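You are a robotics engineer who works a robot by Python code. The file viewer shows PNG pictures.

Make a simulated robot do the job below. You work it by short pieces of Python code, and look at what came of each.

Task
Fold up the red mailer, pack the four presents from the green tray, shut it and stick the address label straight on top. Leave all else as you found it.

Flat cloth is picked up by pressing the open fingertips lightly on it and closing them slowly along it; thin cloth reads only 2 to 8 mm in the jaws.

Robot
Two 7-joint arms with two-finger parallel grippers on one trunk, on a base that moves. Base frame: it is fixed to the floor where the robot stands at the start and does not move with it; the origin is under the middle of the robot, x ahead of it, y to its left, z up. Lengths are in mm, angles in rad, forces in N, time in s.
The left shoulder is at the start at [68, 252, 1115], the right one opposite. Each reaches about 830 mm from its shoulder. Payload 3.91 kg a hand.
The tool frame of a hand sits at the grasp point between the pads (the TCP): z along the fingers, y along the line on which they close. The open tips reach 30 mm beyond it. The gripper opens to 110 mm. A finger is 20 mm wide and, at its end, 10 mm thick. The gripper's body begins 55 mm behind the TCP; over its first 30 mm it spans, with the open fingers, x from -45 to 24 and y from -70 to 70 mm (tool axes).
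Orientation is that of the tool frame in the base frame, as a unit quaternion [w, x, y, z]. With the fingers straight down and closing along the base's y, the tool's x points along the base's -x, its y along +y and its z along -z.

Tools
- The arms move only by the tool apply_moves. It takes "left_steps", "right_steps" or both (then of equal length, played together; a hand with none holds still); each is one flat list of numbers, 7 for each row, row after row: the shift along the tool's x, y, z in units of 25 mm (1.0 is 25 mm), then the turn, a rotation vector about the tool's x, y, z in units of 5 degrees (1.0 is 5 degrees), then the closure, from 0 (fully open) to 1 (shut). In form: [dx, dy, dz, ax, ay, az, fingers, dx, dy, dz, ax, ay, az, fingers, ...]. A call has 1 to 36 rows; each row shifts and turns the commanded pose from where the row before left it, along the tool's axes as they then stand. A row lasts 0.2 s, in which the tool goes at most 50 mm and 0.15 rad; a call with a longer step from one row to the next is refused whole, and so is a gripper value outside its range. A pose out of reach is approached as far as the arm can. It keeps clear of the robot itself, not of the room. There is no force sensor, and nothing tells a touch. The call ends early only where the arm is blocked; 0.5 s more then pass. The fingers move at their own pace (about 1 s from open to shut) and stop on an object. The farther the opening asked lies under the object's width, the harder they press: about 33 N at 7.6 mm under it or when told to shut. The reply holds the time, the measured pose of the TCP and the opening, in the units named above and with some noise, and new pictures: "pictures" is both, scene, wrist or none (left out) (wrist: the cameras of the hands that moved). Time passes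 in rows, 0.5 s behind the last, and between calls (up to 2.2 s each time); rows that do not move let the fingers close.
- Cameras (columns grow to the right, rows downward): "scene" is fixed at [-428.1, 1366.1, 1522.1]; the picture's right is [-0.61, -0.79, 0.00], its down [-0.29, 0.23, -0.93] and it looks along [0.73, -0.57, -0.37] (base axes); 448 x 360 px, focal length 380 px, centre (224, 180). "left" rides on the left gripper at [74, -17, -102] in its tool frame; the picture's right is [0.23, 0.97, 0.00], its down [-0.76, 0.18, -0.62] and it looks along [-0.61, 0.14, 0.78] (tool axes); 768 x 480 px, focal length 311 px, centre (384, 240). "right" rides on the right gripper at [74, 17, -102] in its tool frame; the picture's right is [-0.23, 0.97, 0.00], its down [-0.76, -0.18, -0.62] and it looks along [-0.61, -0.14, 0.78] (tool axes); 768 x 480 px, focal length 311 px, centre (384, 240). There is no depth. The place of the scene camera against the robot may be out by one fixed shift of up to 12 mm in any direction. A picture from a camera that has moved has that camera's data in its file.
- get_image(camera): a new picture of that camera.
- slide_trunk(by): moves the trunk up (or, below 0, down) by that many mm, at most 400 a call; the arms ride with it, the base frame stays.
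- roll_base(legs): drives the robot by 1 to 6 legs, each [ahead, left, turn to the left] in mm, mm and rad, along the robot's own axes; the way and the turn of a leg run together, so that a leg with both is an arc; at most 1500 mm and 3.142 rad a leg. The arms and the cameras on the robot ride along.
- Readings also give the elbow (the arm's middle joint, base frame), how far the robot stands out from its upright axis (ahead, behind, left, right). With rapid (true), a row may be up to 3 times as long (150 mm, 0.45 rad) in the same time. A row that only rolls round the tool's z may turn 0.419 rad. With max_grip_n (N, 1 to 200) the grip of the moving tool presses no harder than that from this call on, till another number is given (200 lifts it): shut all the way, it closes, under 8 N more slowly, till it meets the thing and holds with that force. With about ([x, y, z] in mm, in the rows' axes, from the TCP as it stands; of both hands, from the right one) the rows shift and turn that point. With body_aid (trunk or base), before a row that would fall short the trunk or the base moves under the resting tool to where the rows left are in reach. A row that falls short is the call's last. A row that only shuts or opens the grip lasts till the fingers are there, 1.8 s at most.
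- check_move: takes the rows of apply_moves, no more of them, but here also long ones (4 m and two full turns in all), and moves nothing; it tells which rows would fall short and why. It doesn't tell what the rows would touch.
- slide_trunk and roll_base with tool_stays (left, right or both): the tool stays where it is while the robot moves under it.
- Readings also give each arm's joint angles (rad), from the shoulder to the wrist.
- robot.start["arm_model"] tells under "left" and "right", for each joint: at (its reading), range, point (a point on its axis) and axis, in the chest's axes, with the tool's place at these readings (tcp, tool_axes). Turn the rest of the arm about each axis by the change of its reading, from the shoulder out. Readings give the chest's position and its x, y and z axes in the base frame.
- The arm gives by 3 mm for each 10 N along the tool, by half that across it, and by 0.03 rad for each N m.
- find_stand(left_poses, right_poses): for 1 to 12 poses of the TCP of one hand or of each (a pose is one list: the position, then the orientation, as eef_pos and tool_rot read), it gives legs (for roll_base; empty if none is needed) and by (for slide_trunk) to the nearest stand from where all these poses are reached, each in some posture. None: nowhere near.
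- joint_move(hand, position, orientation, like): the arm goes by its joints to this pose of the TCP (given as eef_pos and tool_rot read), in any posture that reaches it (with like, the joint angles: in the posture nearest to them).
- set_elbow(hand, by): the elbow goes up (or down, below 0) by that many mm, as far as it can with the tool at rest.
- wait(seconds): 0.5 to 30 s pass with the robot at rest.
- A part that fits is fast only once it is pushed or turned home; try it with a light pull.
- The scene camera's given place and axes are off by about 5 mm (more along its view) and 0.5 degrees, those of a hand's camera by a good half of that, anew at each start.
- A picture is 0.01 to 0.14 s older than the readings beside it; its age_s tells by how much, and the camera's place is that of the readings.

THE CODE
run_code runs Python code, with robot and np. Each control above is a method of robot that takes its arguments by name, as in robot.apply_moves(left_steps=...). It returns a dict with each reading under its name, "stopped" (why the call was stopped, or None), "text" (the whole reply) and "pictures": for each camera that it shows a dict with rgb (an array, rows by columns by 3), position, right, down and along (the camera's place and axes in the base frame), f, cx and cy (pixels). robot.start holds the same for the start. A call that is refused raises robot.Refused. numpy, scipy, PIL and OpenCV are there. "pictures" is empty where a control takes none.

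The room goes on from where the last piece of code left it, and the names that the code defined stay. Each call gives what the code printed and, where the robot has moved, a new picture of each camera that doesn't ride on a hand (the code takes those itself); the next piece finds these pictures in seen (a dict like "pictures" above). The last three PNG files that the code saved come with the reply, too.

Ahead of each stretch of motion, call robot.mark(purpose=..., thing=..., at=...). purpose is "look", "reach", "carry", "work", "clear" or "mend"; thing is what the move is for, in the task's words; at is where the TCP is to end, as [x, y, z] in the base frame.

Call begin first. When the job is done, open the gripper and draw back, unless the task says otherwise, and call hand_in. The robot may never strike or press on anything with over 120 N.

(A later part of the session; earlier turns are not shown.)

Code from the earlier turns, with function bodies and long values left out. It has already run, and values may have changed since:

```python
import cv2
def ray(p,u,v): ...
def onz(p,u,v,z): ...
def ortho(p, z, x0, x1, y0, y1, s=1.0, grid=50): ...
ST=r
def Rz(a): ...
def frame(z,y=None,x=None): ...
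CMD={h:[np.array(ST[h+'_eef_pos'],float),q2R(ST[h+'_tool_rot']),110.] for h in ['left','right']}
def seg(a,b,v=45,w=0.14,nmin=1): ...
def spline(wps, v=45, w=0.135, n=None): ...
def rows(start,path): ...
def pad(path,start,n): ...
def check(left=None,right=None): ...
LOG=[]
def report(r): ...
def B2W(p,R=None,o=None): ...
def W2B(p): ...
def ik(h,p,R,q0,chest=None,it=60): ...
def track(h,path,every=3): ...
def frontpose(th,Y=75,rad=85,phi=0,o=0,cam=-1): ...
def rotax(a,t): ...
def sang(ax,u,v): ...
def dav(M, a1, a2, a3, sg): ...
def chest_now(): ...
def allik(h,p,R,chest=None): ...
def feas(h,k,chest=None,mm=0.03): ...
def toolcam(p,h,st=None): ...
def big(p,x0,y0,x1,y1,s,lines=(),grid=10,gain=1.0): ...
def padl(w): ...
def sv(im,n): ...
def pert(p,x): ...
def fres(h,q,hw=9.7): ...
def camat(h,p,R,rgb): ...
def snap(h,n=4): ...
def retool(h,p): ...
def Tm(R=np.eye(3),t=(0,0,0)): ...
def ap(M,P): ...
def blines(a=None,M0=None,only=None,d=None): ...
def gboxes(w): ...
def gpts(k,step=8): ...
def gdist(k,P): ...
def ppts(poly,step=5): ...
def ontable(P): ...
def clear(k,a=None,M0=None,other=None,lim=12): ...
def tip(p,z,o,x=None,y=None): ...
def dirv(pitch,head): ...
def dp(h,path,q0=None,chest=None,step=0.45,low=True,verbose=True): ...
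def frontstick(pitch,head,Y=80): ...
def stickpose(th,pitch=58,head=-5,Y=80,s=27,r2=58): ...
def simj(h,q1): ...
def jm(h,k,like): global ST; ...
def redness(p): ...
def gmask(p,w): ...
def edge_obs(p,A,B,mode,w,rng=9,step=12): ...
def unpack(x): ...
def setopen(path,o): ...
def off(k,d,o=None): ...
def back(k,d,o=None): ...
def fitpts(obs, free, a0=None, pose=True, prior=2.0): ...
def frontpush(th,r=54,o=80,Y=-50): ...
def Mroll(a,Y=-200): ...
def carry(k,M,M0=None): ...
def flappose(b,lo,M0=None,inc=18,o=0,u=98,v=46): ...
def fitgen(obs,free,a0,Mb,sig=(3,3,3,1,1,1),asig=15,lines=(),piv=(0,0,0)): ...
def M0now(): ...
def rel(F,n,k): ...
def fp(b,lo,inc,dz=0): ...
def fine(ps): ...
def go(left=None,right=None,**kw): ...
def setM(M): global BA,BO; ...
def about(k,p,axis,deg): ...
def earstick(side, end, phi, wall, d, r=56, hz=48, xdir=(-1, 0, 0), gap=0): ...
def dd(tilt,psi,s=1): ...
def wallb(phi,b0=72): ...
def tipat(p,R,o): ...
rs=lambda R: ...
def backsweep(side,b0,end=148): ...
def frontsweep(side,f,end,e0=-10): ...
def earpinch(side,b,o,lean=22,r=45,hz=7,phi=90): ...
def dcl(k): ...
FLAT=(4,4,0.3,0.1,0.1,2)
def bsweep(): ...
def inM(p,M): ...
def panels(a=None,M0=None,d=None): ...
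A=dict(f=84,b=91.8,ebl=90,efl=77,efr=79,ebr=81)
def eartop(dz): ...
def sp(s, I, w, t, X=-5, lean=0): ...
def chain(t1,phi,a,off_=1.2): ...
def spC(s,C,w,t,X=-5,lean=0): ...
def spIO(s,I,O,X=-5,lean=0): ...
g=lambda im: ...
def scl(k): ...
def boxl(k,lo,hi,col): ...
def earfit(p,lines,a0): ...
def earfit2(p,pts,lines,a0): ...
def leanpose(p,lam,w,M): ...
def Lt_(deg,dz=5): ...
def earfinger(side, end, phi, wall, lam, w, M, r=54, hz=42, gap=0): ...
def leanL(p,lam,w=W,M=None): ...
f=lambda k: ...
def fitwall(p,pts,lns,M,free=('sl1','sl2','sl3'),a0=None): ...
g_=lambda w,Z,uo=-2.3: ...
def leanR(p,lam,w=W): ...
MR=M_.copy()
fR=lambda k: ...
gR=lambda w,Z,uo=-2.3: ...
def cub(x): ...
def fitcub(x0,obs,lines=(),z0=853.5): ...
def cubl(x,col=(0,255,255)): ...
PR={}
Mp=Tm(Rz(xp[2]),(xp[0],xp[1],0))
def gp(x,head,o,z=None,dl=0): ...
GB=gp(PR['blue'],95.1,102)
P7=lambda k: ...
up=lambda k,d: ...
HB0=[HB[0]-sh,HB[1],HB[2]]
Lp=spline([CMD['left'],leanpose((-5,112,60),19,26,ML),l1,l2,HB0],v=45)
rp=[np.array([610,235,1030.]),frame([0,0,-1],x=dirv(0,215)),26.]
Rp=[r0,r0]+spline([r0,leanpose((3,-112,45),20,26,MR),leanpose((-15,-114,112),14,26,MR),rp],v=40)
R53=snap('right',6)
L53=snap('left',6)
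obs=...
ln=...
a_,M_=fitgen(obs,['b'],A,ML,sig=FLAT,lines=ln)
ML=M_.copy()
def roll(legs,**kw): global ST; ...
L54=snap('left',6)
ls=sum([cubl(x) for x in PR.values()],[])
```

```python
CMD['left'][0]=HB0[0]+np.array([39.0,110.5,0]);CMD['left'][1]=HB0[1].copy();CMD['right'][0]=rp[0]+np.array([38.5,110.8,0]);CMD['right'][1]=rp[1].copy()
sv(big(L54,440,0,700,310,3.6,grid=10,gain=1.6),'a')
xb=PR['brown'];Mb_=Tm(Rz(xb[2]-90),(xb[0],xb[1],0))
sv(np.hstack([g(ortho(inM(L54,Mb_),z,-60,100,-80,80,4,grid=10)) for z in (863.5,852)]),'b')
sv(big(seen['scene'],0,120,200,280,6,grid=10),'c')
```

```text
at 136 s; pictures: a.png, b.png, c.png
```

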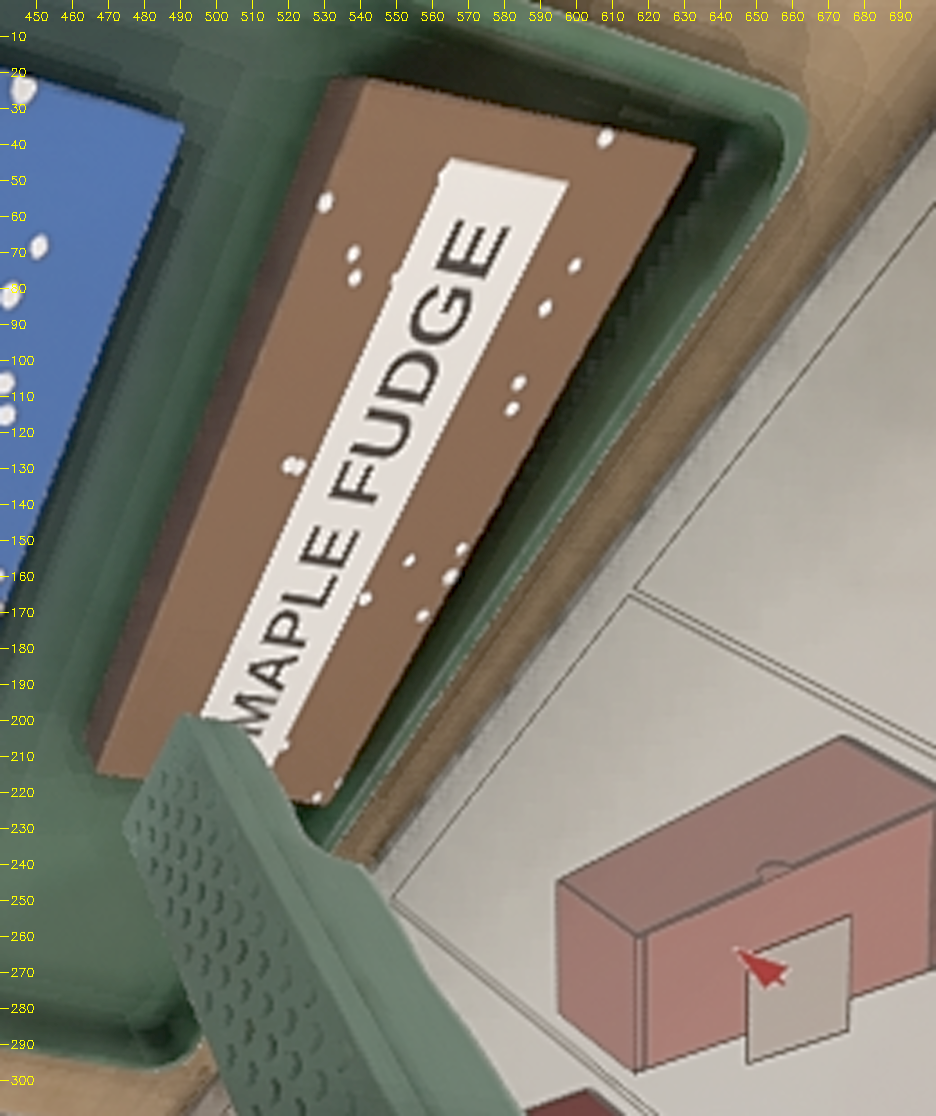

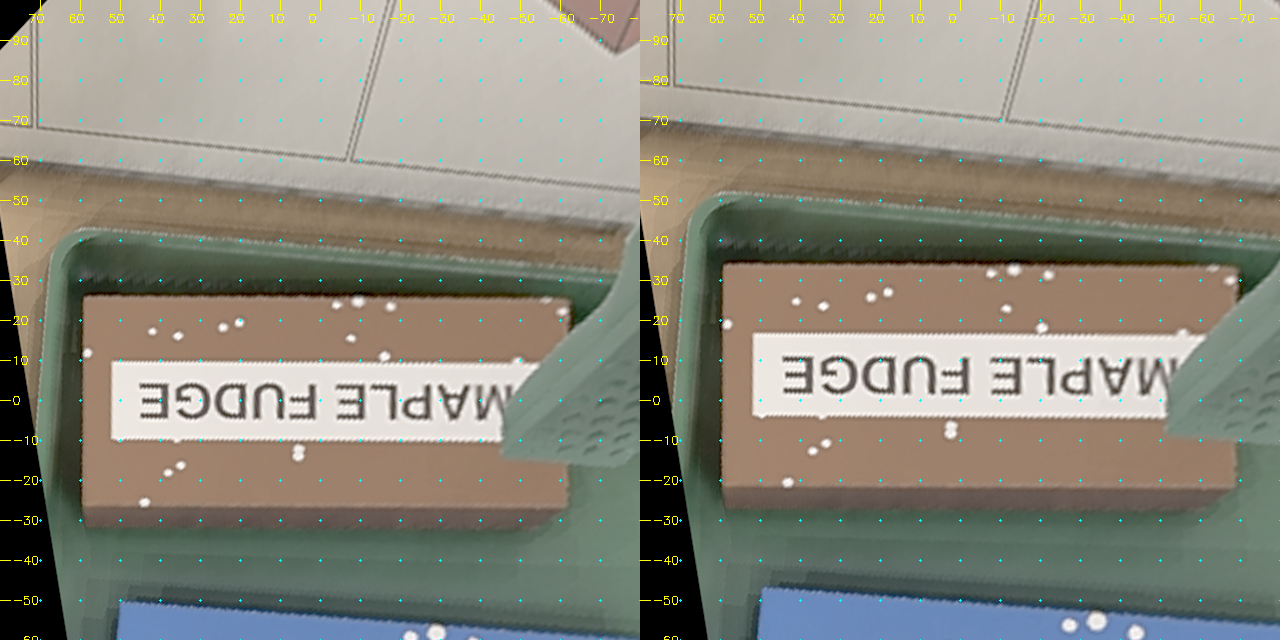

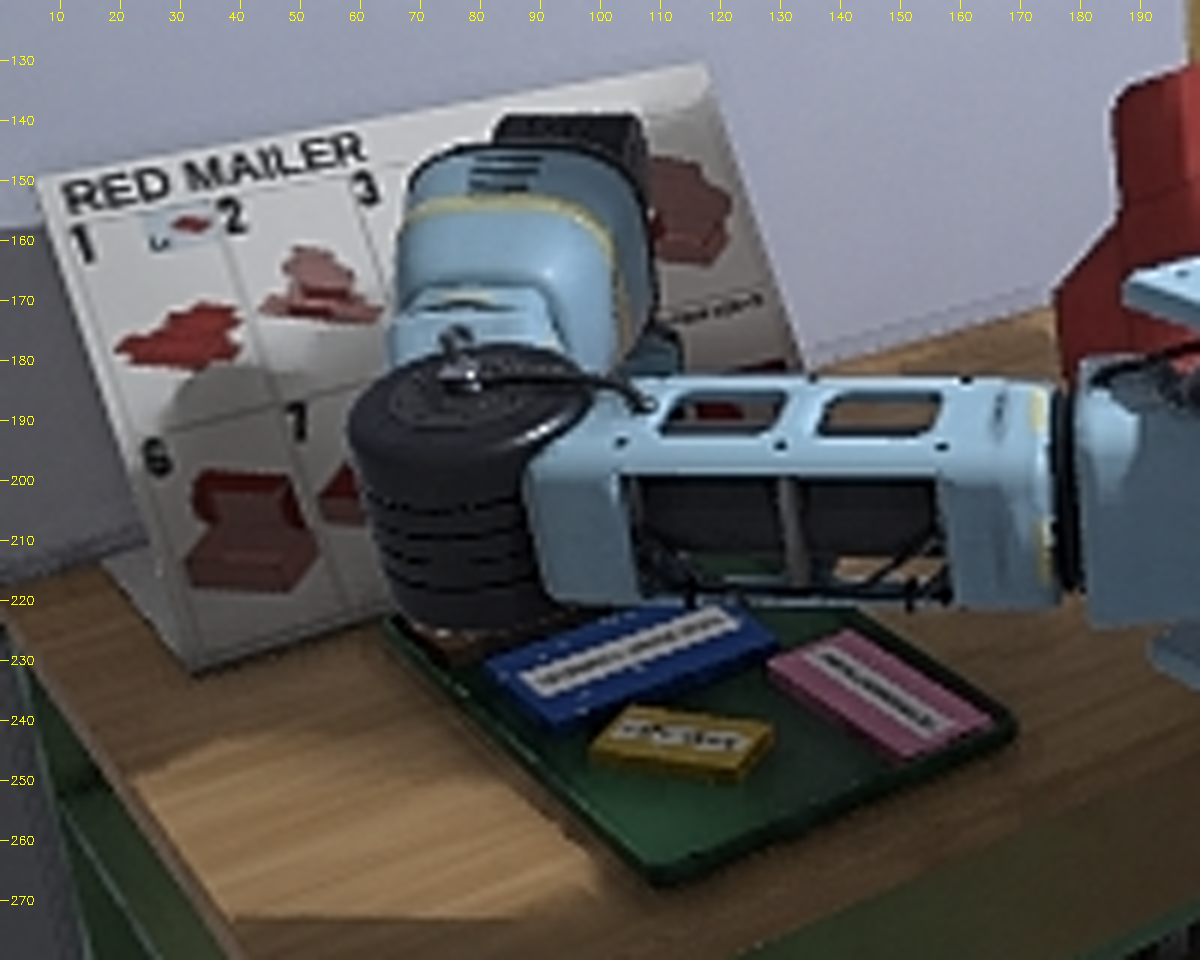

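```python
sc=seen['scene']
bl=onz(sc,32+1.5,231+4.3,850);o,d=ray(sc,6+1.5,148+4.3)
nrmv=np.array([np.sin(np.radians(3.5))*-1,np.cos(np.radians(3.5)),0])
tl=o+d*((bl-o)@nrmv)/(d@nrmv);print(bl.round(),tl.round(),np.degrees(np.arctan2(tl[0]-bl[0],tl[2]-bl[2])))
ims=[]
for n in ('blue','yellow','pink'):
    x=PR[n];M=Tm(Rz(x[2]),(x[0],x[1],0));im=g(ortho(inM(L54,M),863.7,-80,80,-55,55,4,grid=10))
    cv2.rectangle(im,(int((55-x[4]/2)*4),int((80-x[3]/2)*4)),(int((55+x[4]/2)*4),int((80+x[3]/2)*4)),(255,0,0),1);ims.append(im)
sv(np.hstack(ims),'a')
print(L54['tcp']-CMD['left'][0])
```

```text
[ 910. 1175.  850.] [1039. 1183. 1125.] 25.080318773084926
[-0.45355546  2.28362236  0.91778301]
at 136 s; pictures: a.png
```

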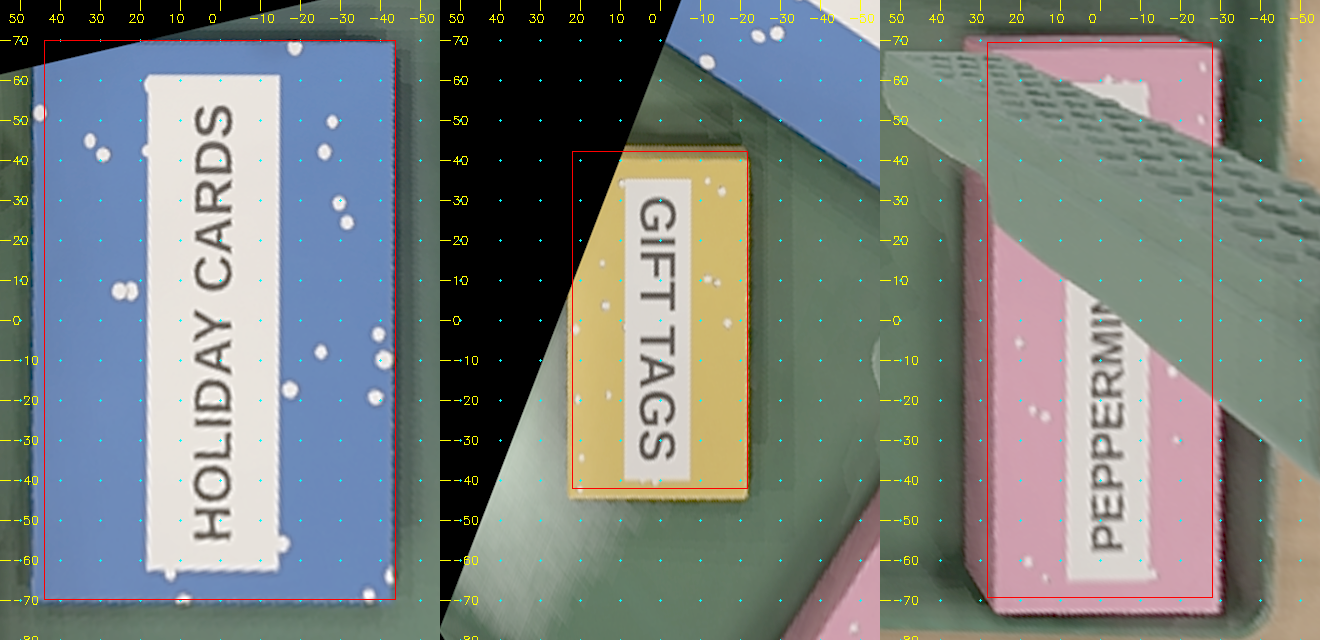

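```python
def gp2(x,head,o,dl=0,dw=0,z=855.5):
    c=np.array([x[0],x[1]])+Rz(x[2])[:2,:2]@np.array([dl,dw])
    return [np.array([c[0],c[1],z+30]),frame([0,0,-1],x=dirv(0,head)),o]
GB=gp2(PR['blue'],95.1,102,0,1.3);GB[0]-=np.array([-0.4,2.2,0.5])
robot.mark(purpose='reach',thing='blue present (holiday cards)',at=[float(x) for x in GB[0]])
go(seg(CMD['left'],up(GB,15),v=32)+[GB])
L55=snap('left');sv(big(L55,0,0,768,480,1.3,lines=ls,grid=50,gain=1.2),'a')
def cubpts(k,L,Wd,dl=0,zb=33,h=13):
    P=np.array([[x,y,z] for x in np.linspace(-L/2,L/2,15)+dl for y in np.linspace(-Wd/2,Wd/2,9) for z in (zb,zb-h)]);return P@k[1].T+k[0]
from scipy.spatial import cKDTree
def boxtree(a,M):
    o,_=panels(a,M);return cKDTree(np.vstack([ppts(p) for n,p in o.items() if n[:3] not in('slo','tab') and n!='base']))
def bp(X,Y,z,head,o,M=None):
    M=ML if M is None else M
    p=ap(M,[X,Y,0]);return [np.array([p[0],p[1],z]),frame([0,0,-1],x=M[:3,:3]@dirv(0,head)),o]
PB=bp(0,0,885.8,90,0)
Gc=[GB[0],GB[1],0.]
Lp=spline([Gc,up(Gc,45),[np.array([690,915,975.]),frame([0,0,-1],x=dirv(0,97)),0.],bp(5,265,995,86,0),bp(-4,110,998,90,0),bp(0,0,985,90,0),up(PB,55),up(PB,12)],v=45)+[PB]
T=boxtree(A,ML)
for k in Lp: print(k[0].round(),'present %.0f'%T.query(cubpts(k,140,89))[0].min(),clear([k[0],k[1],89],A,ML,other=CMD['right'],lim=25))
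check(Lp)
```

```text
left [734.9 970.2 884.5] err [-1.9  1.3 -0.5] rot err [0.1 0.1 0. ] open 101.8 q [ 1.87  0.93 -1.42  1.58  1.46 -1.57 -0.9 ] elbow [462.4, 1113.9, 1078.3]
right [ 646.3  345.9 1029.3] err [-2.2  0.1 -0.7] rot err [ 0.  -0.1 -0.3] open 25.8 q [ 2.6   1.03 -1.88  2.09  1.88 -1.57  0.47] elbow [477.0, 89.0, 1206.9]
t 136.7 chest [254.7, 599.5, 1126.0] stopped None
>> left joints allow a turn about the tool's z of: [2.094, -3.84]
[737. 969. 930.] present 194 other 492
[717. 946. 960.] present 158 other 466
[689. 914. 975.] present 125 other 433
[657. 885. 983.] present 99 other 405
[622. 857. 988.] present 76 other 382
[590. 827. 992.] present 58 other 356
[571. 787. 995.] present 50 other 321
[576. 743. 996.] present 47 other 276
[586. 699. 997.] present 34 other 232
[599. 656. 998.] present 34 other 187
[611. 614. 998.] present 34 other 142
[625. 571. 995.] present 31 other 97
[639. 530. 987.] present 41 lid/BODY 23, other 54
[640. 529. 943.] present 37 lid/fing 25, lid/BODY 19, other 52
[640. 529. 898.] present 33 base/fing 16, f/fing 21, b/fing 21, lid/fing 24, lid/BODY 15, table/f+ 18, table/f- 18, other 52
[640. 529. 886.] present 32 base/fing 4, f/fing 20, f/BODY 17, b/fing 20, b/BODY 17, lid/fing 24, lid/BODY 14, table/f+ 6, table/f- 6, other 52
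every row is in reach
at 137 s; pictures: scene, a.png
```

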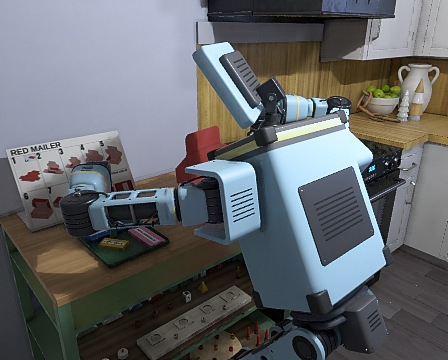

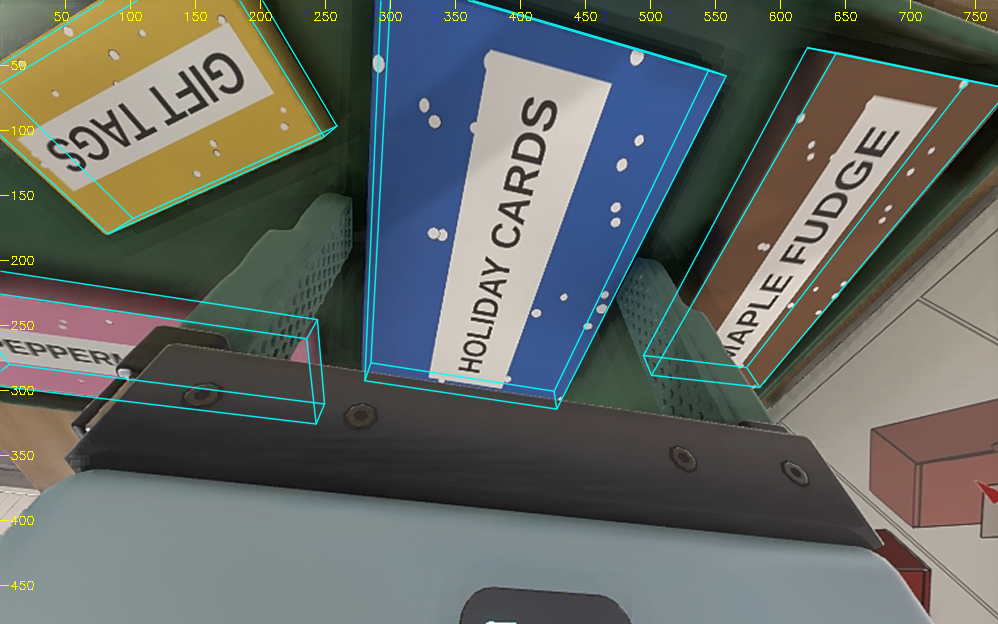

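```python
r=go([Gc],max_grip_n=18)
if 80<r['left_opening']<93:
    robot.mark(purpose='carry',thing='blue present (holiday cards)',at=[float(x) for x in PB[0]])
    go(Lp[:13])
    L56=snap('left');sv(big(L56,0,0,768,480,1.6,lines=blines(A,ML),grid=50,gain=1.3),'a')
```

```text
left [734.7 970.3 884.3] err [-2.1  1.4 -0.7] rot err [0.1 0.1 0. ] open 88.6 q [ 1.87  0.94 -1.42  1.58  1.46 -1.57 -0.9 ] elbow [464.2, 1112.0, 1080.3]
right [ 646.2  345.9 1029.3] err [-2.3  0.1 -0.7] rot err [ 0.  -0.1 -0.3] open 25.8 q [ 2.6   1.03 -1.88  2.09  1.88 -1.57  0.47] elbow [477.0, 89.0, 1206.9]
t 137.7 chest [254.7, 599.5, 1126.0] stopped None
>> left joints allow a turn about the tool's z of: [2.094, -3.84]
left [641.  529.4 987.1] err [ 1.7 -0.4  0.3] rot err [0.2 0.  0.2] open 88.5 q [ 2.14 -0.03 -1.46  1.52  1.63 -1.69  0.22] elbow [591.8, 832.7, 1139.5]
right [ 646.2  346.  1029.3] err [-2.3  0.2 -0.7] rot err [ 0.  -0.1 -0.3] open 25.8 q [ 2.61  1.03 -1.87  2.08  1.88 -1.58  0.47] elbow [475.7, 88.0, 1207.6]
t 141.3 chest [255.6, 600.3, 1124.8] stopped None
>> left joints allow a turn about the tool's z of: [3.142, -2.793]
at 141 s; pictures: scene, a.png
```

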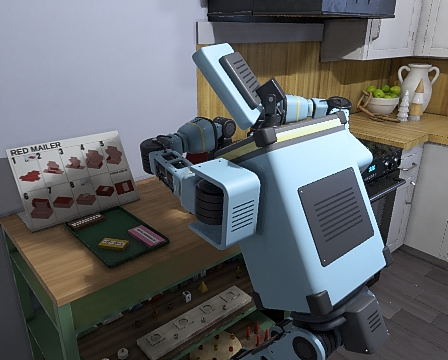

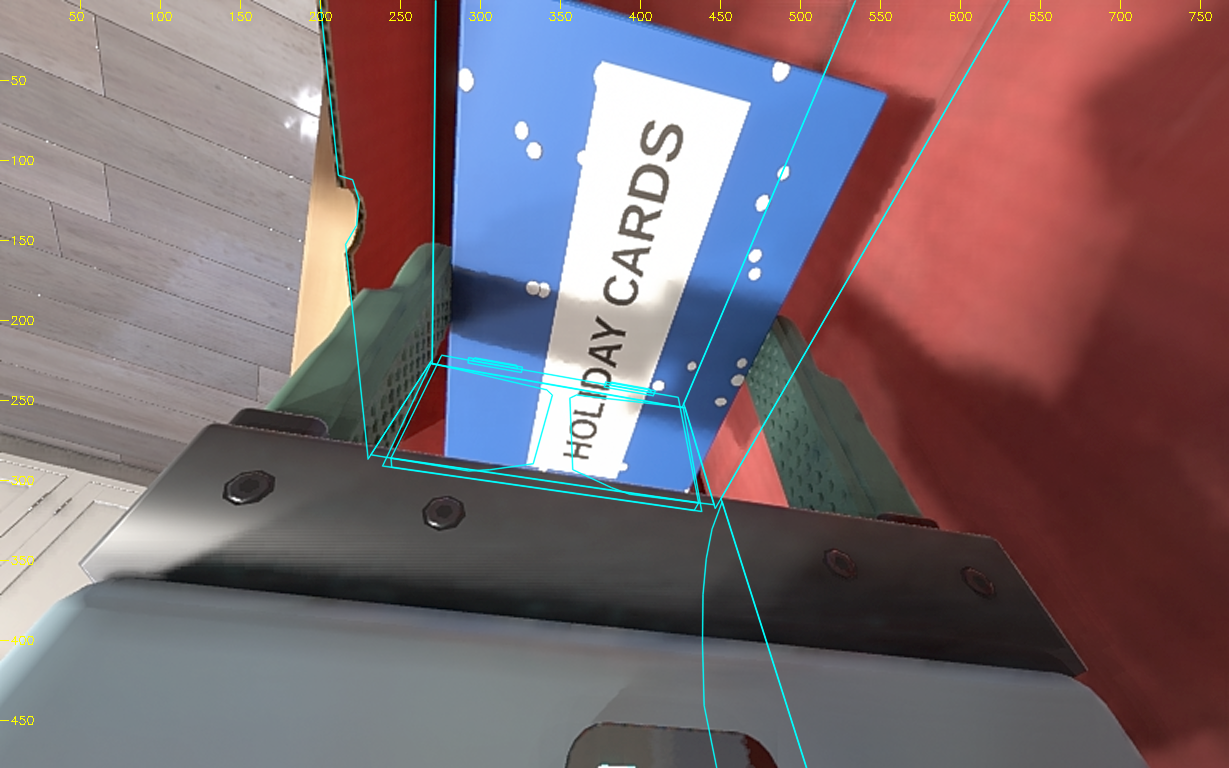

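```python
PB=bp(0,0,884.3,90,0)
robot.mark(purpose='carry',thing='blue present (holiday cards)',at=[float(x) for x in PB[0]])
go([up(PB,58),up(PB,18),up(PB,4),PB])
L57=snap('left');sv(big(L57,0,0,768,480,1.3,lines=blines(A,ML,only=['base','f','b']),grid=50,gain=1.3),'a')
```

```text
left [642.1 531.5 885.2] err [2.5 2.7 0.9] rot err [0.2 0.  0.2] open 88.5 q [ 1.98 -0.02 -1.6   1.54  1.48 -1.55  0.22] elbow [593.3, 833.6, 1088.4]
right [ 646.2  345.9 1029.2] err [-2.3  0.1 -0.8] rot err [ 0.  -0.1 -0.3] open 25.8 q [ 2.6   1.03 -1.88  2.08  1.88 -1.57  0.47] elbow [473.8, 90.3, 1208.0]
t 142.5 chest [254.4, 601.0, 1125.6] stopped None
>> left joints allow a turn about the tool's z of: [3.142, -2.793]
at 143 s; pictures: scene, a.png
```

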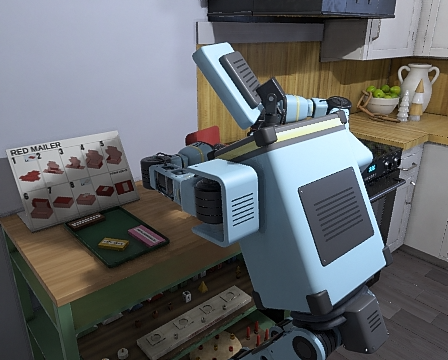

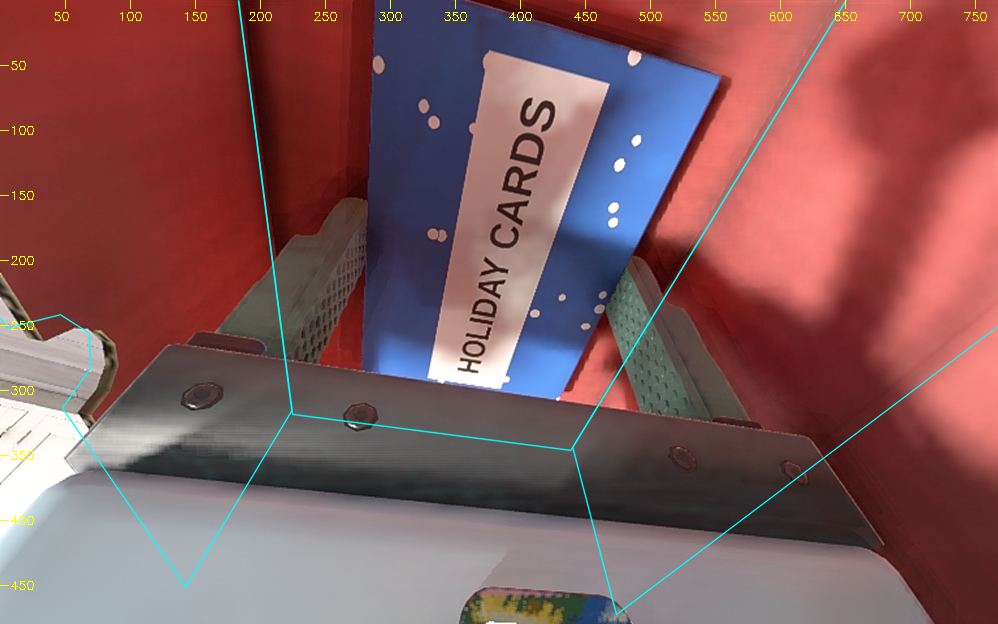

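```python
Po=[PB[0],PB[1],99.]
GP=gp2(PR['pink'],186.2,64,12,1.2)
HP=up(GP,22)
Lp=[Po]+spline([Po,up(Po,60),bp(-5,25,985,100,90),bp(-12,150,992,130,78),[np.array([605,820,960.]),frame([0,0,-1],x=dirv(0,176)),66.],HP],v=47)
for k in Lp: print(k[0].round(),round(k[2]),clear(k,A,ML,other=CMD['right'],lim=22))
t=check(Lp)
if 'every row' in t:
    robot.mark(purpose='clear',thing='blue present (holiday cards)',at=[float(x) for x in Lp[3][0]])
    go(Lp[:1])
    robot.mark(purpose='reach',thing='pink present (peppermint bark)',at=[float(x) for x in GP[0]])
    go(Lp[1:])
    L58=snap('left',6);sv(big(L58,0,0,768,480,1.6,lines=cubl(PR['pink']),grid=50,gain=1.3),'a')
    sv(np.hstack([g(ortho(inM(L58,Mp),z,-80,80,-60,50,5,grid=10)) for z in (865,853)]),'b')
```

```text
[640. 529. 884.] 99 base/fing 3, f/fing 15, f/BODY 16, b/fing 15, b/BODY 16, lid/fing 19, lid/BODY 14, table/f+ 4, table/f- 4, other 52
[640. 529. 928.] 99 f/fing 18, b/fing 19, lid/fing 19, lid/BODY 18, other 52
[636. 535. 968.] 95 lid/BODY 20, other 58
[626. 556. 986.] 89 lid/BODY 21, other 77
[613. 581. 989.] 86 other 97
[600. 609. 991.] 84 other 120
[590. 640. 992.] 81 other 145
[587. 672. 992.] 78 other 171
[588. 707. 989.] 75 other 201
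[593. 744. 983.] 72 other 237
[598. 782. 973.] 69 other 277
[605. 818. 961.] 66 other 318
[613. 854. 938.] 65 other 361
[622. 884. 908.] 64 other 396
every row is in reach
left [642.1 531.3 885.1] err [2.5 2.5 0.8] rot err [0.2 0.  0. ] open 99.3 q [ 1.98 -0.02 -1.6   1.54  1.48 -1.55  0.21] elbow [593.3, 833.6, 1088.4]
right [ 646.2  345.9 1029.3] err [-2.3  0.1 -0.7] rot err [ 0.  -0.1 -0.3] open 25.8 q [ 2.6   1.03 -1.88  2.08  1.88 -1.57  0.47] elbow [473.2, 88.4, 1208.8]
t 143.1 chest [254.4, 600.9, 1125.6] stopped None
>> left joints allow a turn about the tool's z of: [3.142, -2.793]
left [621.1 884.5 906.6] err [-0.5  0.5 -0.9] rot err [0.2 0.  0.2] open 64.2 q [ 1.93  1.03 -1.49  2.12  1.5  -1.58  1.14] elbow [439.3, 1135.9, 1100.5]
right [ 646.2  345.6 1029.3] err [-2.3 -0.2 -0.7] rot err [ 0.  -0.1 -0.3] open 25.8 q [ 2.59  1.03 -1.88  2.09  1.87 -1.57  0.47] elbow [477.4, 88.9, 1209.2]
t 146.3 chest [255.0, 599.0, 1130.1] stopped None
>> left joints allow a turn about the tool's z of: [4.014, -1.745]
at 146 s; pictures: scene, a.png, b.png
```

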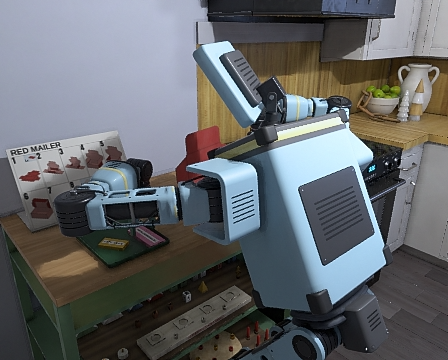

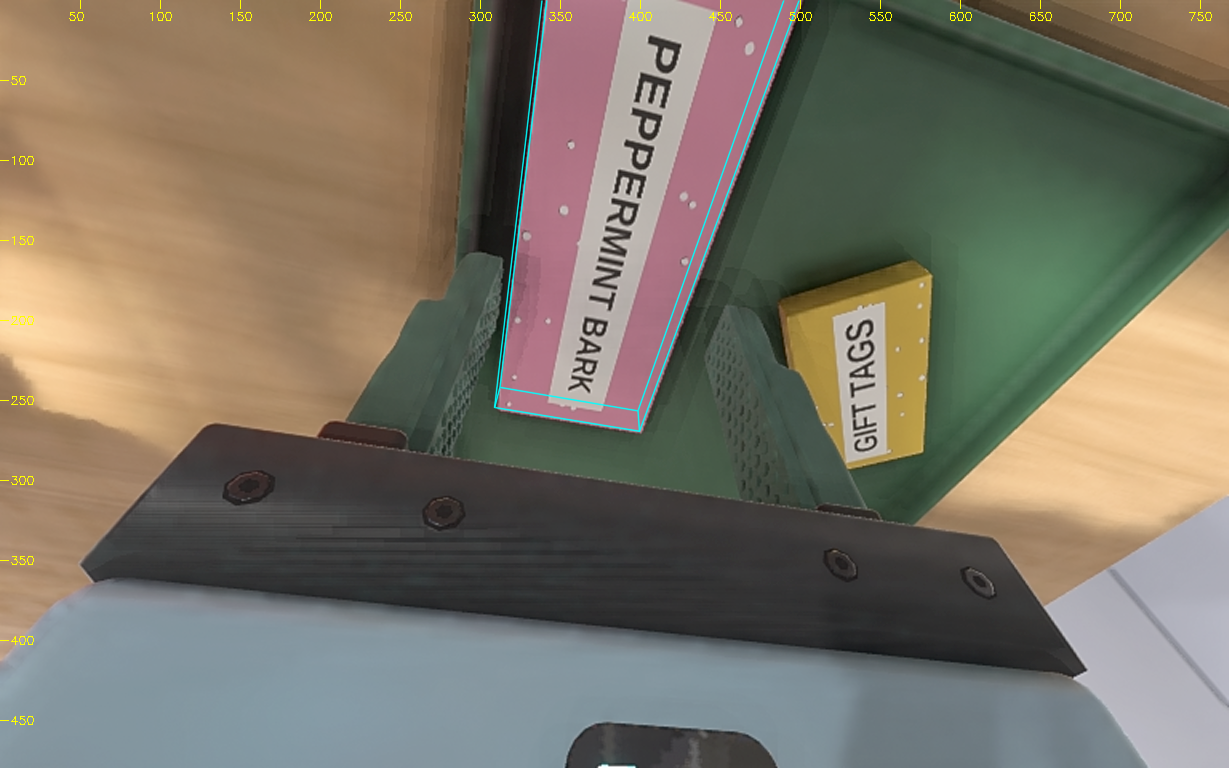

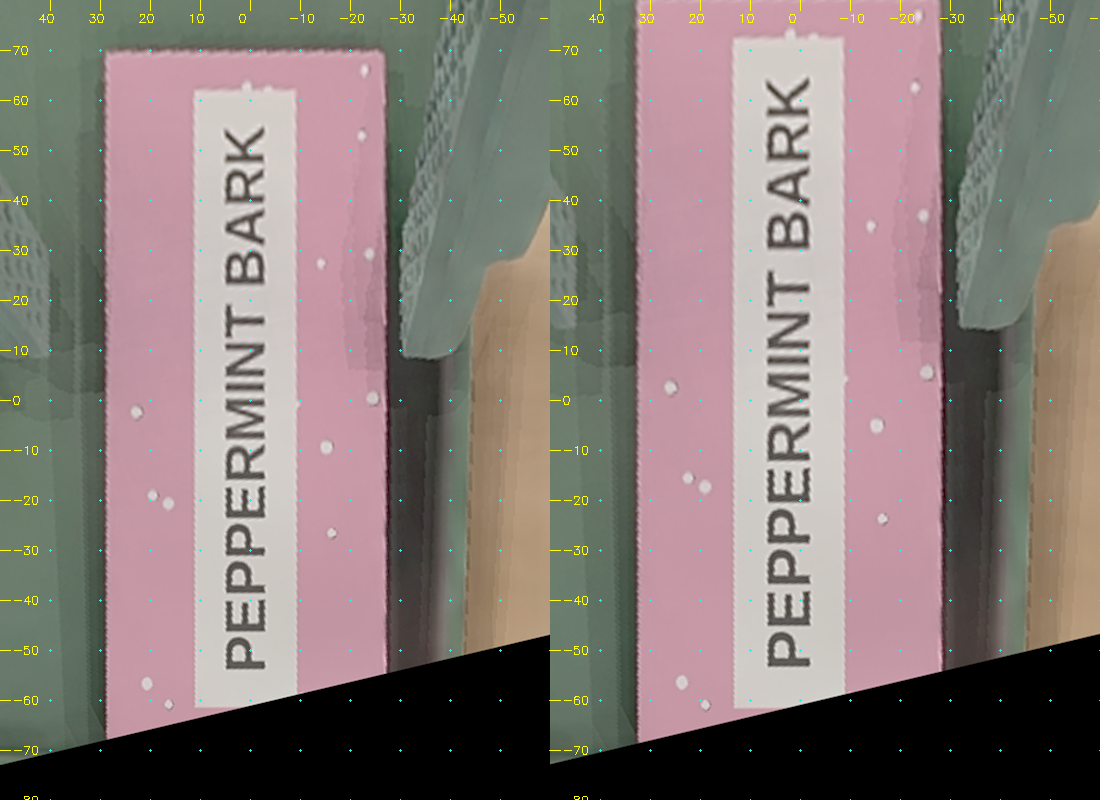

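```python
GP=gp2(PR['pink'],186.2,64,12,1.9);GP[0][2]+=0.3
r=go([up(GP,9),GP])
ez=r['left_eef_pos'][2]-GP[0][2]
if ez<1.5:
    Gc=gp2(PR['pink'],186.2,0,12,1.0);Gc[0][2]=GP[0][2]
    r=go([Gc],max_grip_n=18)
    zg=r['left_eef_pos'][2];print('grip z',zg)
    # the hand holds it 12 mm towards its far end, which will point to -Y
    PP=bp(2,-12,zg+12.5-0.3,90,0)
    Lp=spline([Gc,up(Gc,40),[np.array([600,830,975.]),frame([0,0,-1],x=dirv(0,172)),0.],bp(-12,170,998,128,0),bp(-4,40,998,98,0),bp(2,-12,975,90,0),up(PP,14)],v=47)+[up(PP,3),PP]
    for k in Lp: print(k[0].round(),'present %.0f'%T.query(cubpts(k,139,56,dl=12))[0].min(),clear([k[0],k[1],56],A,ML,other=CMD['right'],lim=22))
    check(Lp)
L59=snap('left');sv(big(L59,0,0,768,480,1.3,grid=50,gain=1.3),'a')
```

```text
left [620.5 886.  886.2] err [-1.   1.3  0.4] rot err [ 0.3 -0.1  0.2] open 64.2 q [ 1.89  1.03 -1.51  2.11  1.45 -1.55  1.14] elbow [436.5, 1130.2, 1088.2]
right [ 646.2  345.9 1029.3] err [-2.3  0.1 -0.7] rot err [ 0.  -0.1 -0.3] open 25.8 q [ 2.59  1.03 -1.88  2.09  1.87 -1.57  0.47] elbow [477.4, 88.9, 1209.2]
t 147.1 chest [255.0, 599.2, 1130.1] stopped None
>> left joints allow a turn about the tool's z of: [4.014, -1.745]
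left [621.5 885.1 885.9] err [-0.1  1.3  0.1] rot err [ 0.3 -0.1  0.2] open 55.5 q [ 1.89  1.03 -1.51  2.11  1.45 -1.55  1.14] elbow [438.1, 1130.3, 1087.8]
right [ 646.2  345.9 1029.3] err [-2.3  0.1 -0.7] rot err [ 0.  -0.1 -0.3] open 25.8 q [ 2.59  1.03 -1.88  2.09  1.87 -1.57  0.47] elbow [477.4, 88.9, 1209.2]
t 148.1 chest [255.0, 599.3, 1130.1] stopped None
>> left joints allow a turn about the tool's z of: [4.014, -1.745]
grip z 885.9
[621. 883. 931.] present 161 other 391
[609. 857. 961.] present 117 other 358
[598. 821. 978.] present 76 other 317
[591. 783. 987.] present 49 other 276
[585. 742. 994.] present 39 other 236
[581. 703. 998.] present 34 other 201
[583. 669. 998.] present 34 other 174
[592. 638. 998.] present 34 other 150
[605. 609. 998.] present 34 other 126
[620. 577. 998.] present 34 other 99
[636. 538. 991.] present 33 lid/BODY 21, other 60
[645. 518. 959.] present 42 lid/BODY 19, other 41
[645. 518. 912.] present 40 lid/BODY 14, other 41
[645. 518. 901.] present 40 base/fing 20, lid/BODY 14, table/f+ 21, table/f- 21, other 41
[645. 518. 898.] present 40 base/fing 17, lid/BODY 13, table/f+ 18, table/f- 18, other 41
every row is in reach
at 148 s; pictures: scene, a.png
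```

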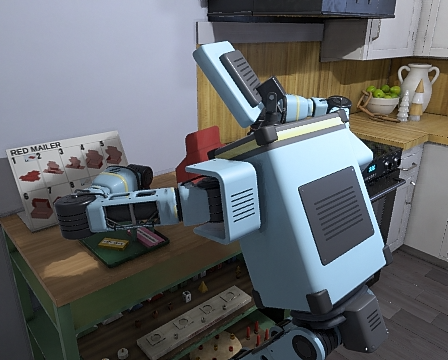

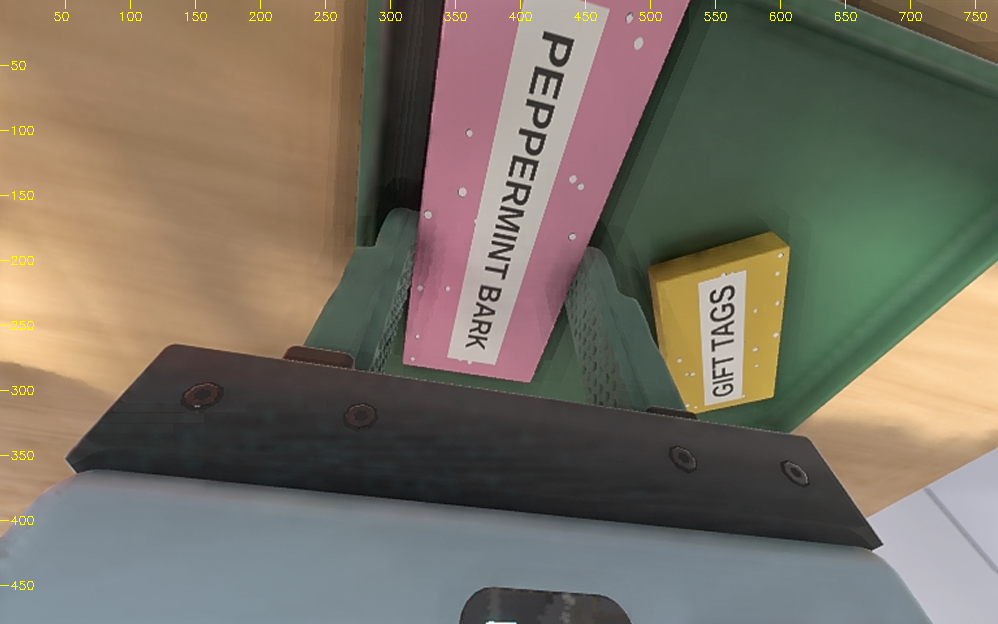

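```python
PP=bp(0,-12,zg+11.0,90,0)
Lp=spline([Gc,up(Gc,40),[np.array([600,830,975.]),frame([0,0,-1],x=dirv(0,172)),0.],bp(-12,170,998,128,0),bp(-4,40,998,98,0),bp(0,-12,975,90,0),up(PP,16)],v=47)+[up(PP,4),PP]
robot.mark(purpose='carry',thing='pink present (peppermint bark)',at=[float(x) for x in PP[0]])
go(Lp)
L60=snap('left');sv(big(L60,0,0,768,480,1.3,lines=blines(A,ML,only=['base','f','b']),grid=50,gain=1.3),'a')
```

```text
left [643.1 515.9 896. ] err [ 0.1 -1.3 -0.9] rot err [0.  0.  0.3] open 55.6 q [ 1.98 -0.06 -1.58  1.49  1.49 -1.56  0.21] elbow [588.5, 821.0, 1092.7]
right [ 646.2  345.9 1029.2] err [-2.3  0.1 -0.8] rot err [ 0.  -0.1 -0.3] open 25.8 q [ 2.59  1.03 -1.88  2.09  1.87 -1.57  0.47] elbow [477.4, 88.9, 1209.2]
t 151.4 chest [255.1, 599.3, 1129.6] stopped None
>> left joints allow a turn about the tool's z of: [3.142, -2.793]
at 151 s; pictures: scene, a.png
```

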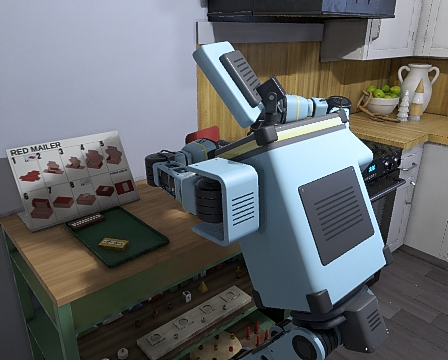

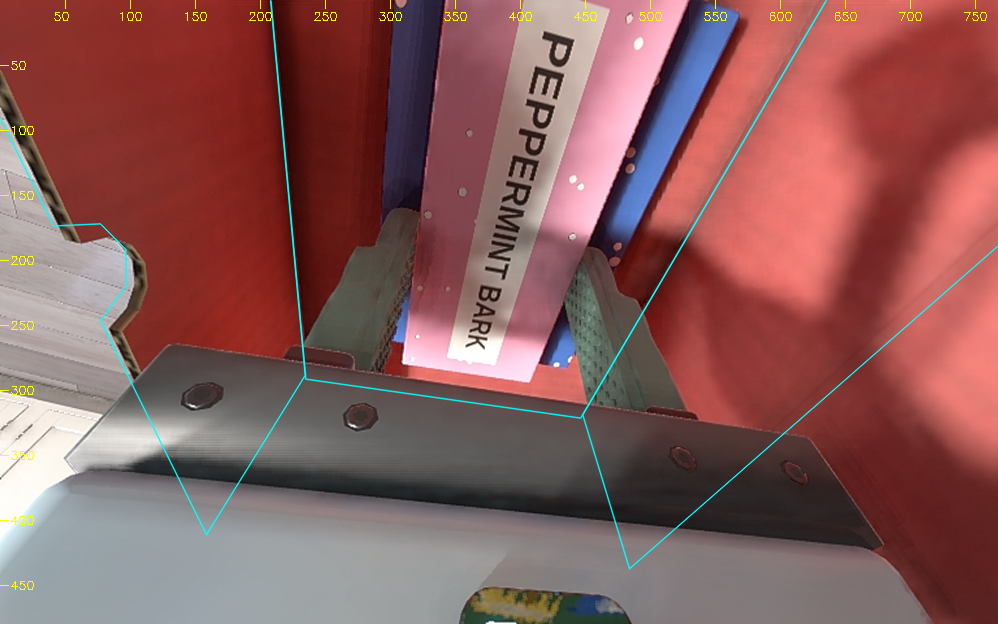

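```python
P2=up(PP,-1.3);Po=[P2[0],P2[1],66.]
GN=gp2(PR['brown'],99.2,62,33,4.4)
HN=up(GN,22)
Lp=spline([Po,up(Po,55),bp(-3,20,985,90,62),bp(5,200,990,87,62),[np.array([690,905,965.]),frame([0,0,-1],x=dirv(0,101)),62.],[HN[0]+np.array([-22,-12,18]),HN[1],62.],HN],v=47)
for k in Lp: k[2]=62.
Lp[0][2]=66.
for k in Lp: print(k[0].round(),round(k[2]),clear(k,A,ML,other=CMD['right'],lim=22))
t=check(Lp)
if 'every row' in t:
    robot.mark(purpose='clear',thing='pink present (peppermint bark)',at=[float(x) for x in Lp[1][0]])
    go([P2,Po])
    robot.mark(purpose='reach',thing='brown present (maple fudge)',at=[float(x) for x in GN[0]])
    go(Lp)
    L61=snap('left',6);sv(big(L61,0,0,768,480,1.6,lines=cubl(PR['brown']),grid=50,gain=1.3),'a')
    sv(np.hstack([g(ortho(inM(L61,Mb_),z,-45,65,-70,80,4.4,grid=10)) for z in (865,853)]),'b')
    print('tcp in brown frame',ap(np.linalg.inv(Mb_),L61['tcp']).round(1),'cam',ap(np.linalg.inv(Mb_),L61['position']).round(1))
```

```text
[643. 517. 942.] 66 lid/BODY 19, other 40
[635. 537. 981.] 62 other 62
[620. 580. 987.] 62 other 108
[606. 625. 989.] 62 other 154
[595. 670. 990.] 62 other 201
[589. 716. 990.] 62 dl/BODY 21, other 247
[596. 762. 988.] 62 dl/BODY 10, other 290
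[616. 803. 984.] 62 other 327
[642. 842. 978.] 62 other 360
[670. 878. 971.] 62 other 394
[697. 915. 963.] 62 other 430
[726. 951. 955.] 62 other 468
[756. 985. 945.] 62 other 505
[ 789. 1014.  931.] 62 other 540
[ 823. 1035.  908.] 62 other 569
every row is in reach
left [642.3 517.4 895.2] err [-0.7  0.2 -0.4] rot err [0.3 0.2 0.4] open 65.6 q [ 1.98 -0.06 -1.58  1.49  1.49 -1.57  0.21] elbow [589.1, 822.4, 1090.9]
right [ 646.2  345.9 1029.3] err [-2.3  0.1 -0.7] rot err [ 0.  -0.1 -0.3] open 25.8 q [ 2.59  1.03 -1.88  2.09  1.87 -1.57  0.47] elbow [477.4, 88.9, 1209.2]
t 152.1 chest [253.9, 598.9, 1129.2] stopped None
>> left joints allow a turn about the tool's z of: [3.142, -2.793]
left [ 823.6 1035.5  909. ] err [0.6 0.7 1.5] rot err [ 0.2  0.  -0.1] open 62.7 q [ 1.96  0.71 -1.41  0.96  1.45 -1.6  -1.23] elbow [517.6, 1061.4, 1095.2]
right [ 645.8  346.  1029.6] err [-2.7  0.2 -0.4] rot err [-0.1 -0.1 -0.2] open 25.8 q [ 2.6   1.03 -1.88  2.09  1.88 -1.57  0.47] elbow [476.3, 91.8, 1208.6]
t 155.7 chest [254.5, 601.1, 1128.0] stopped None
>> left joints allow a turn about the tool's z of: [1.745, -4.189]
tcp in brown frame [ -2.7  34.6 908. ] cam [ -19.   106.8 1005.9]
at 156 s; pictures: scene, a.png, b.png
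```

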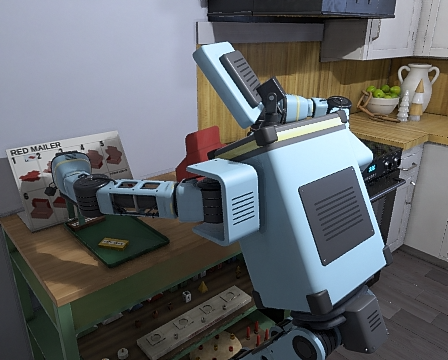

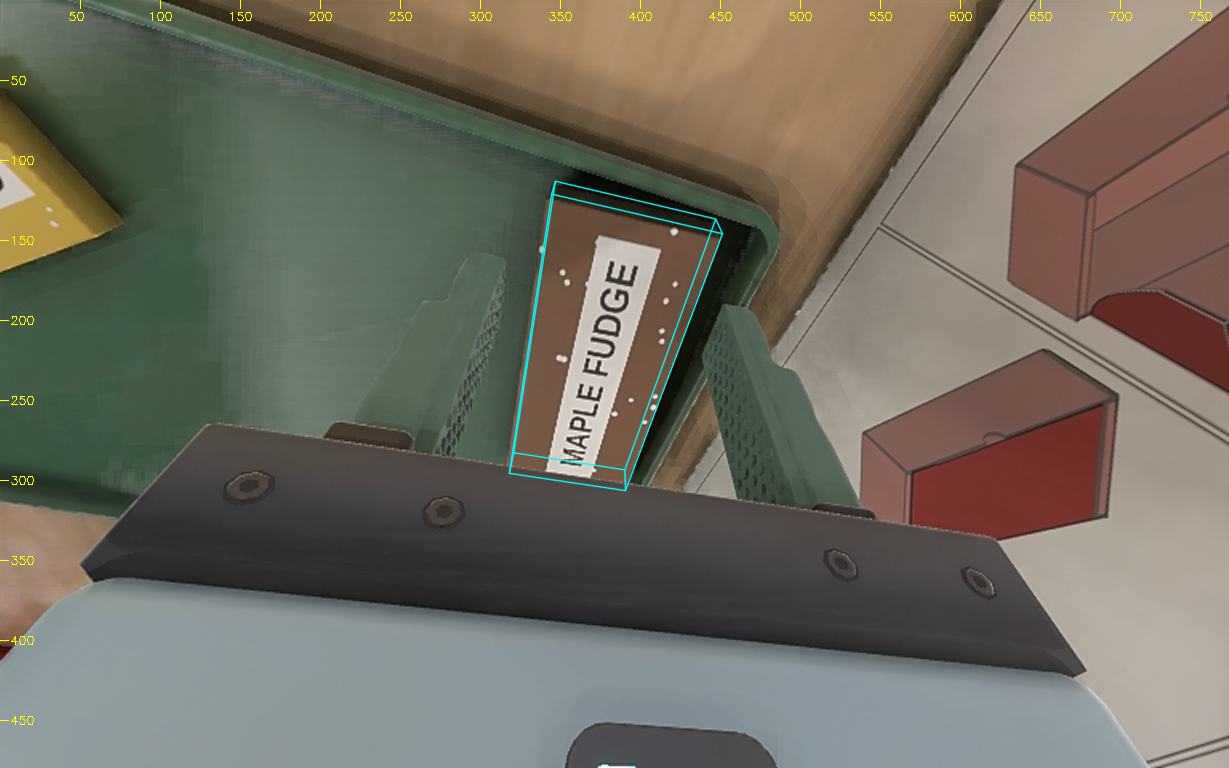

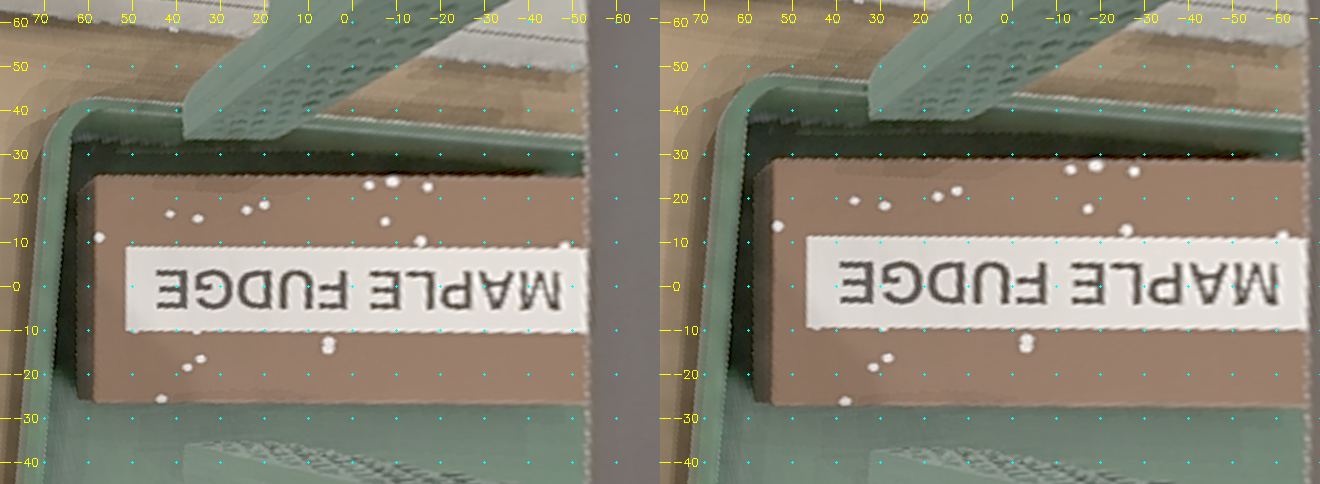

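```python
GN=gp2(PR['brown'],99.2,62,33,6.6);GN[0][2]-=0.6
r=go([up(GN,12),up(GN,5),GN])
ez=r['left_eef_pos'][2]-GN[0][2]
if ez<2.8:
    Gc=gp2(PR['brown'],99.2,0,33,3.5);Gc[0][2]=GN[0][2]
    r=go([Gc],max_grip_n=22)
    zg=r['left_eef_pos'][2];print('grip z',zg)
L62=snap('left');sv(big(L62,0,0,768,480,1.3,grid=50,gain=1.3),'a')
```

```text
left [ 820.7 1038.   885.9] err [-0.1  3.5  1. ] rot err [ 0.2  0.  -0.1] open 62.7 q [ 1.94  0.72 -1.46  0.97  1.47 -1.55 -1.22] elbow [516.4, 1063.4, 1086.4]
right [ 646.2  345.9 1029.4] err [-2.3  0.1 -0.6] rot err [ 0.  -0.1 -0.3] open 25.8 q [ 2.6   1.03 -1.88  2.09  1.88 -1.57  0.47] elbow [476.3, 91.8, 1208.6]
t 156.8 chest [254.6, 599.1, 1127.6] stopped None
>> left joints allow a turn about the tool's z of: [1.745, -4.189]
left [ 824.  1036.8  886. ] err [0.1 1.8 1.1] rot err [ 0.2  0.  -0.1] open 51.3 q [ 1.94  0.71 -1.45  0.94  1.47 -1.55 -1.23] elbow [515.1, 1062.6, 1086.2]
right [ 646.2  345.9 1029.3] err [-2.3  0.1 -0.7] rot err [ 0.  -0.1 -0.3] open 25.8 q [ 2.6   1.03 -1.88  2.09  1.88 -1.57  0.47] elbow [476.4, 87.1, 1208.9]
t 157.6 chest [254.6, 599.1, 1127.6] stopped None
>> left joints allow a turn about the tool's z of: [1.745, -4.189]
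grip z 886.0
at 158 s; pictures: scene, a.png
```

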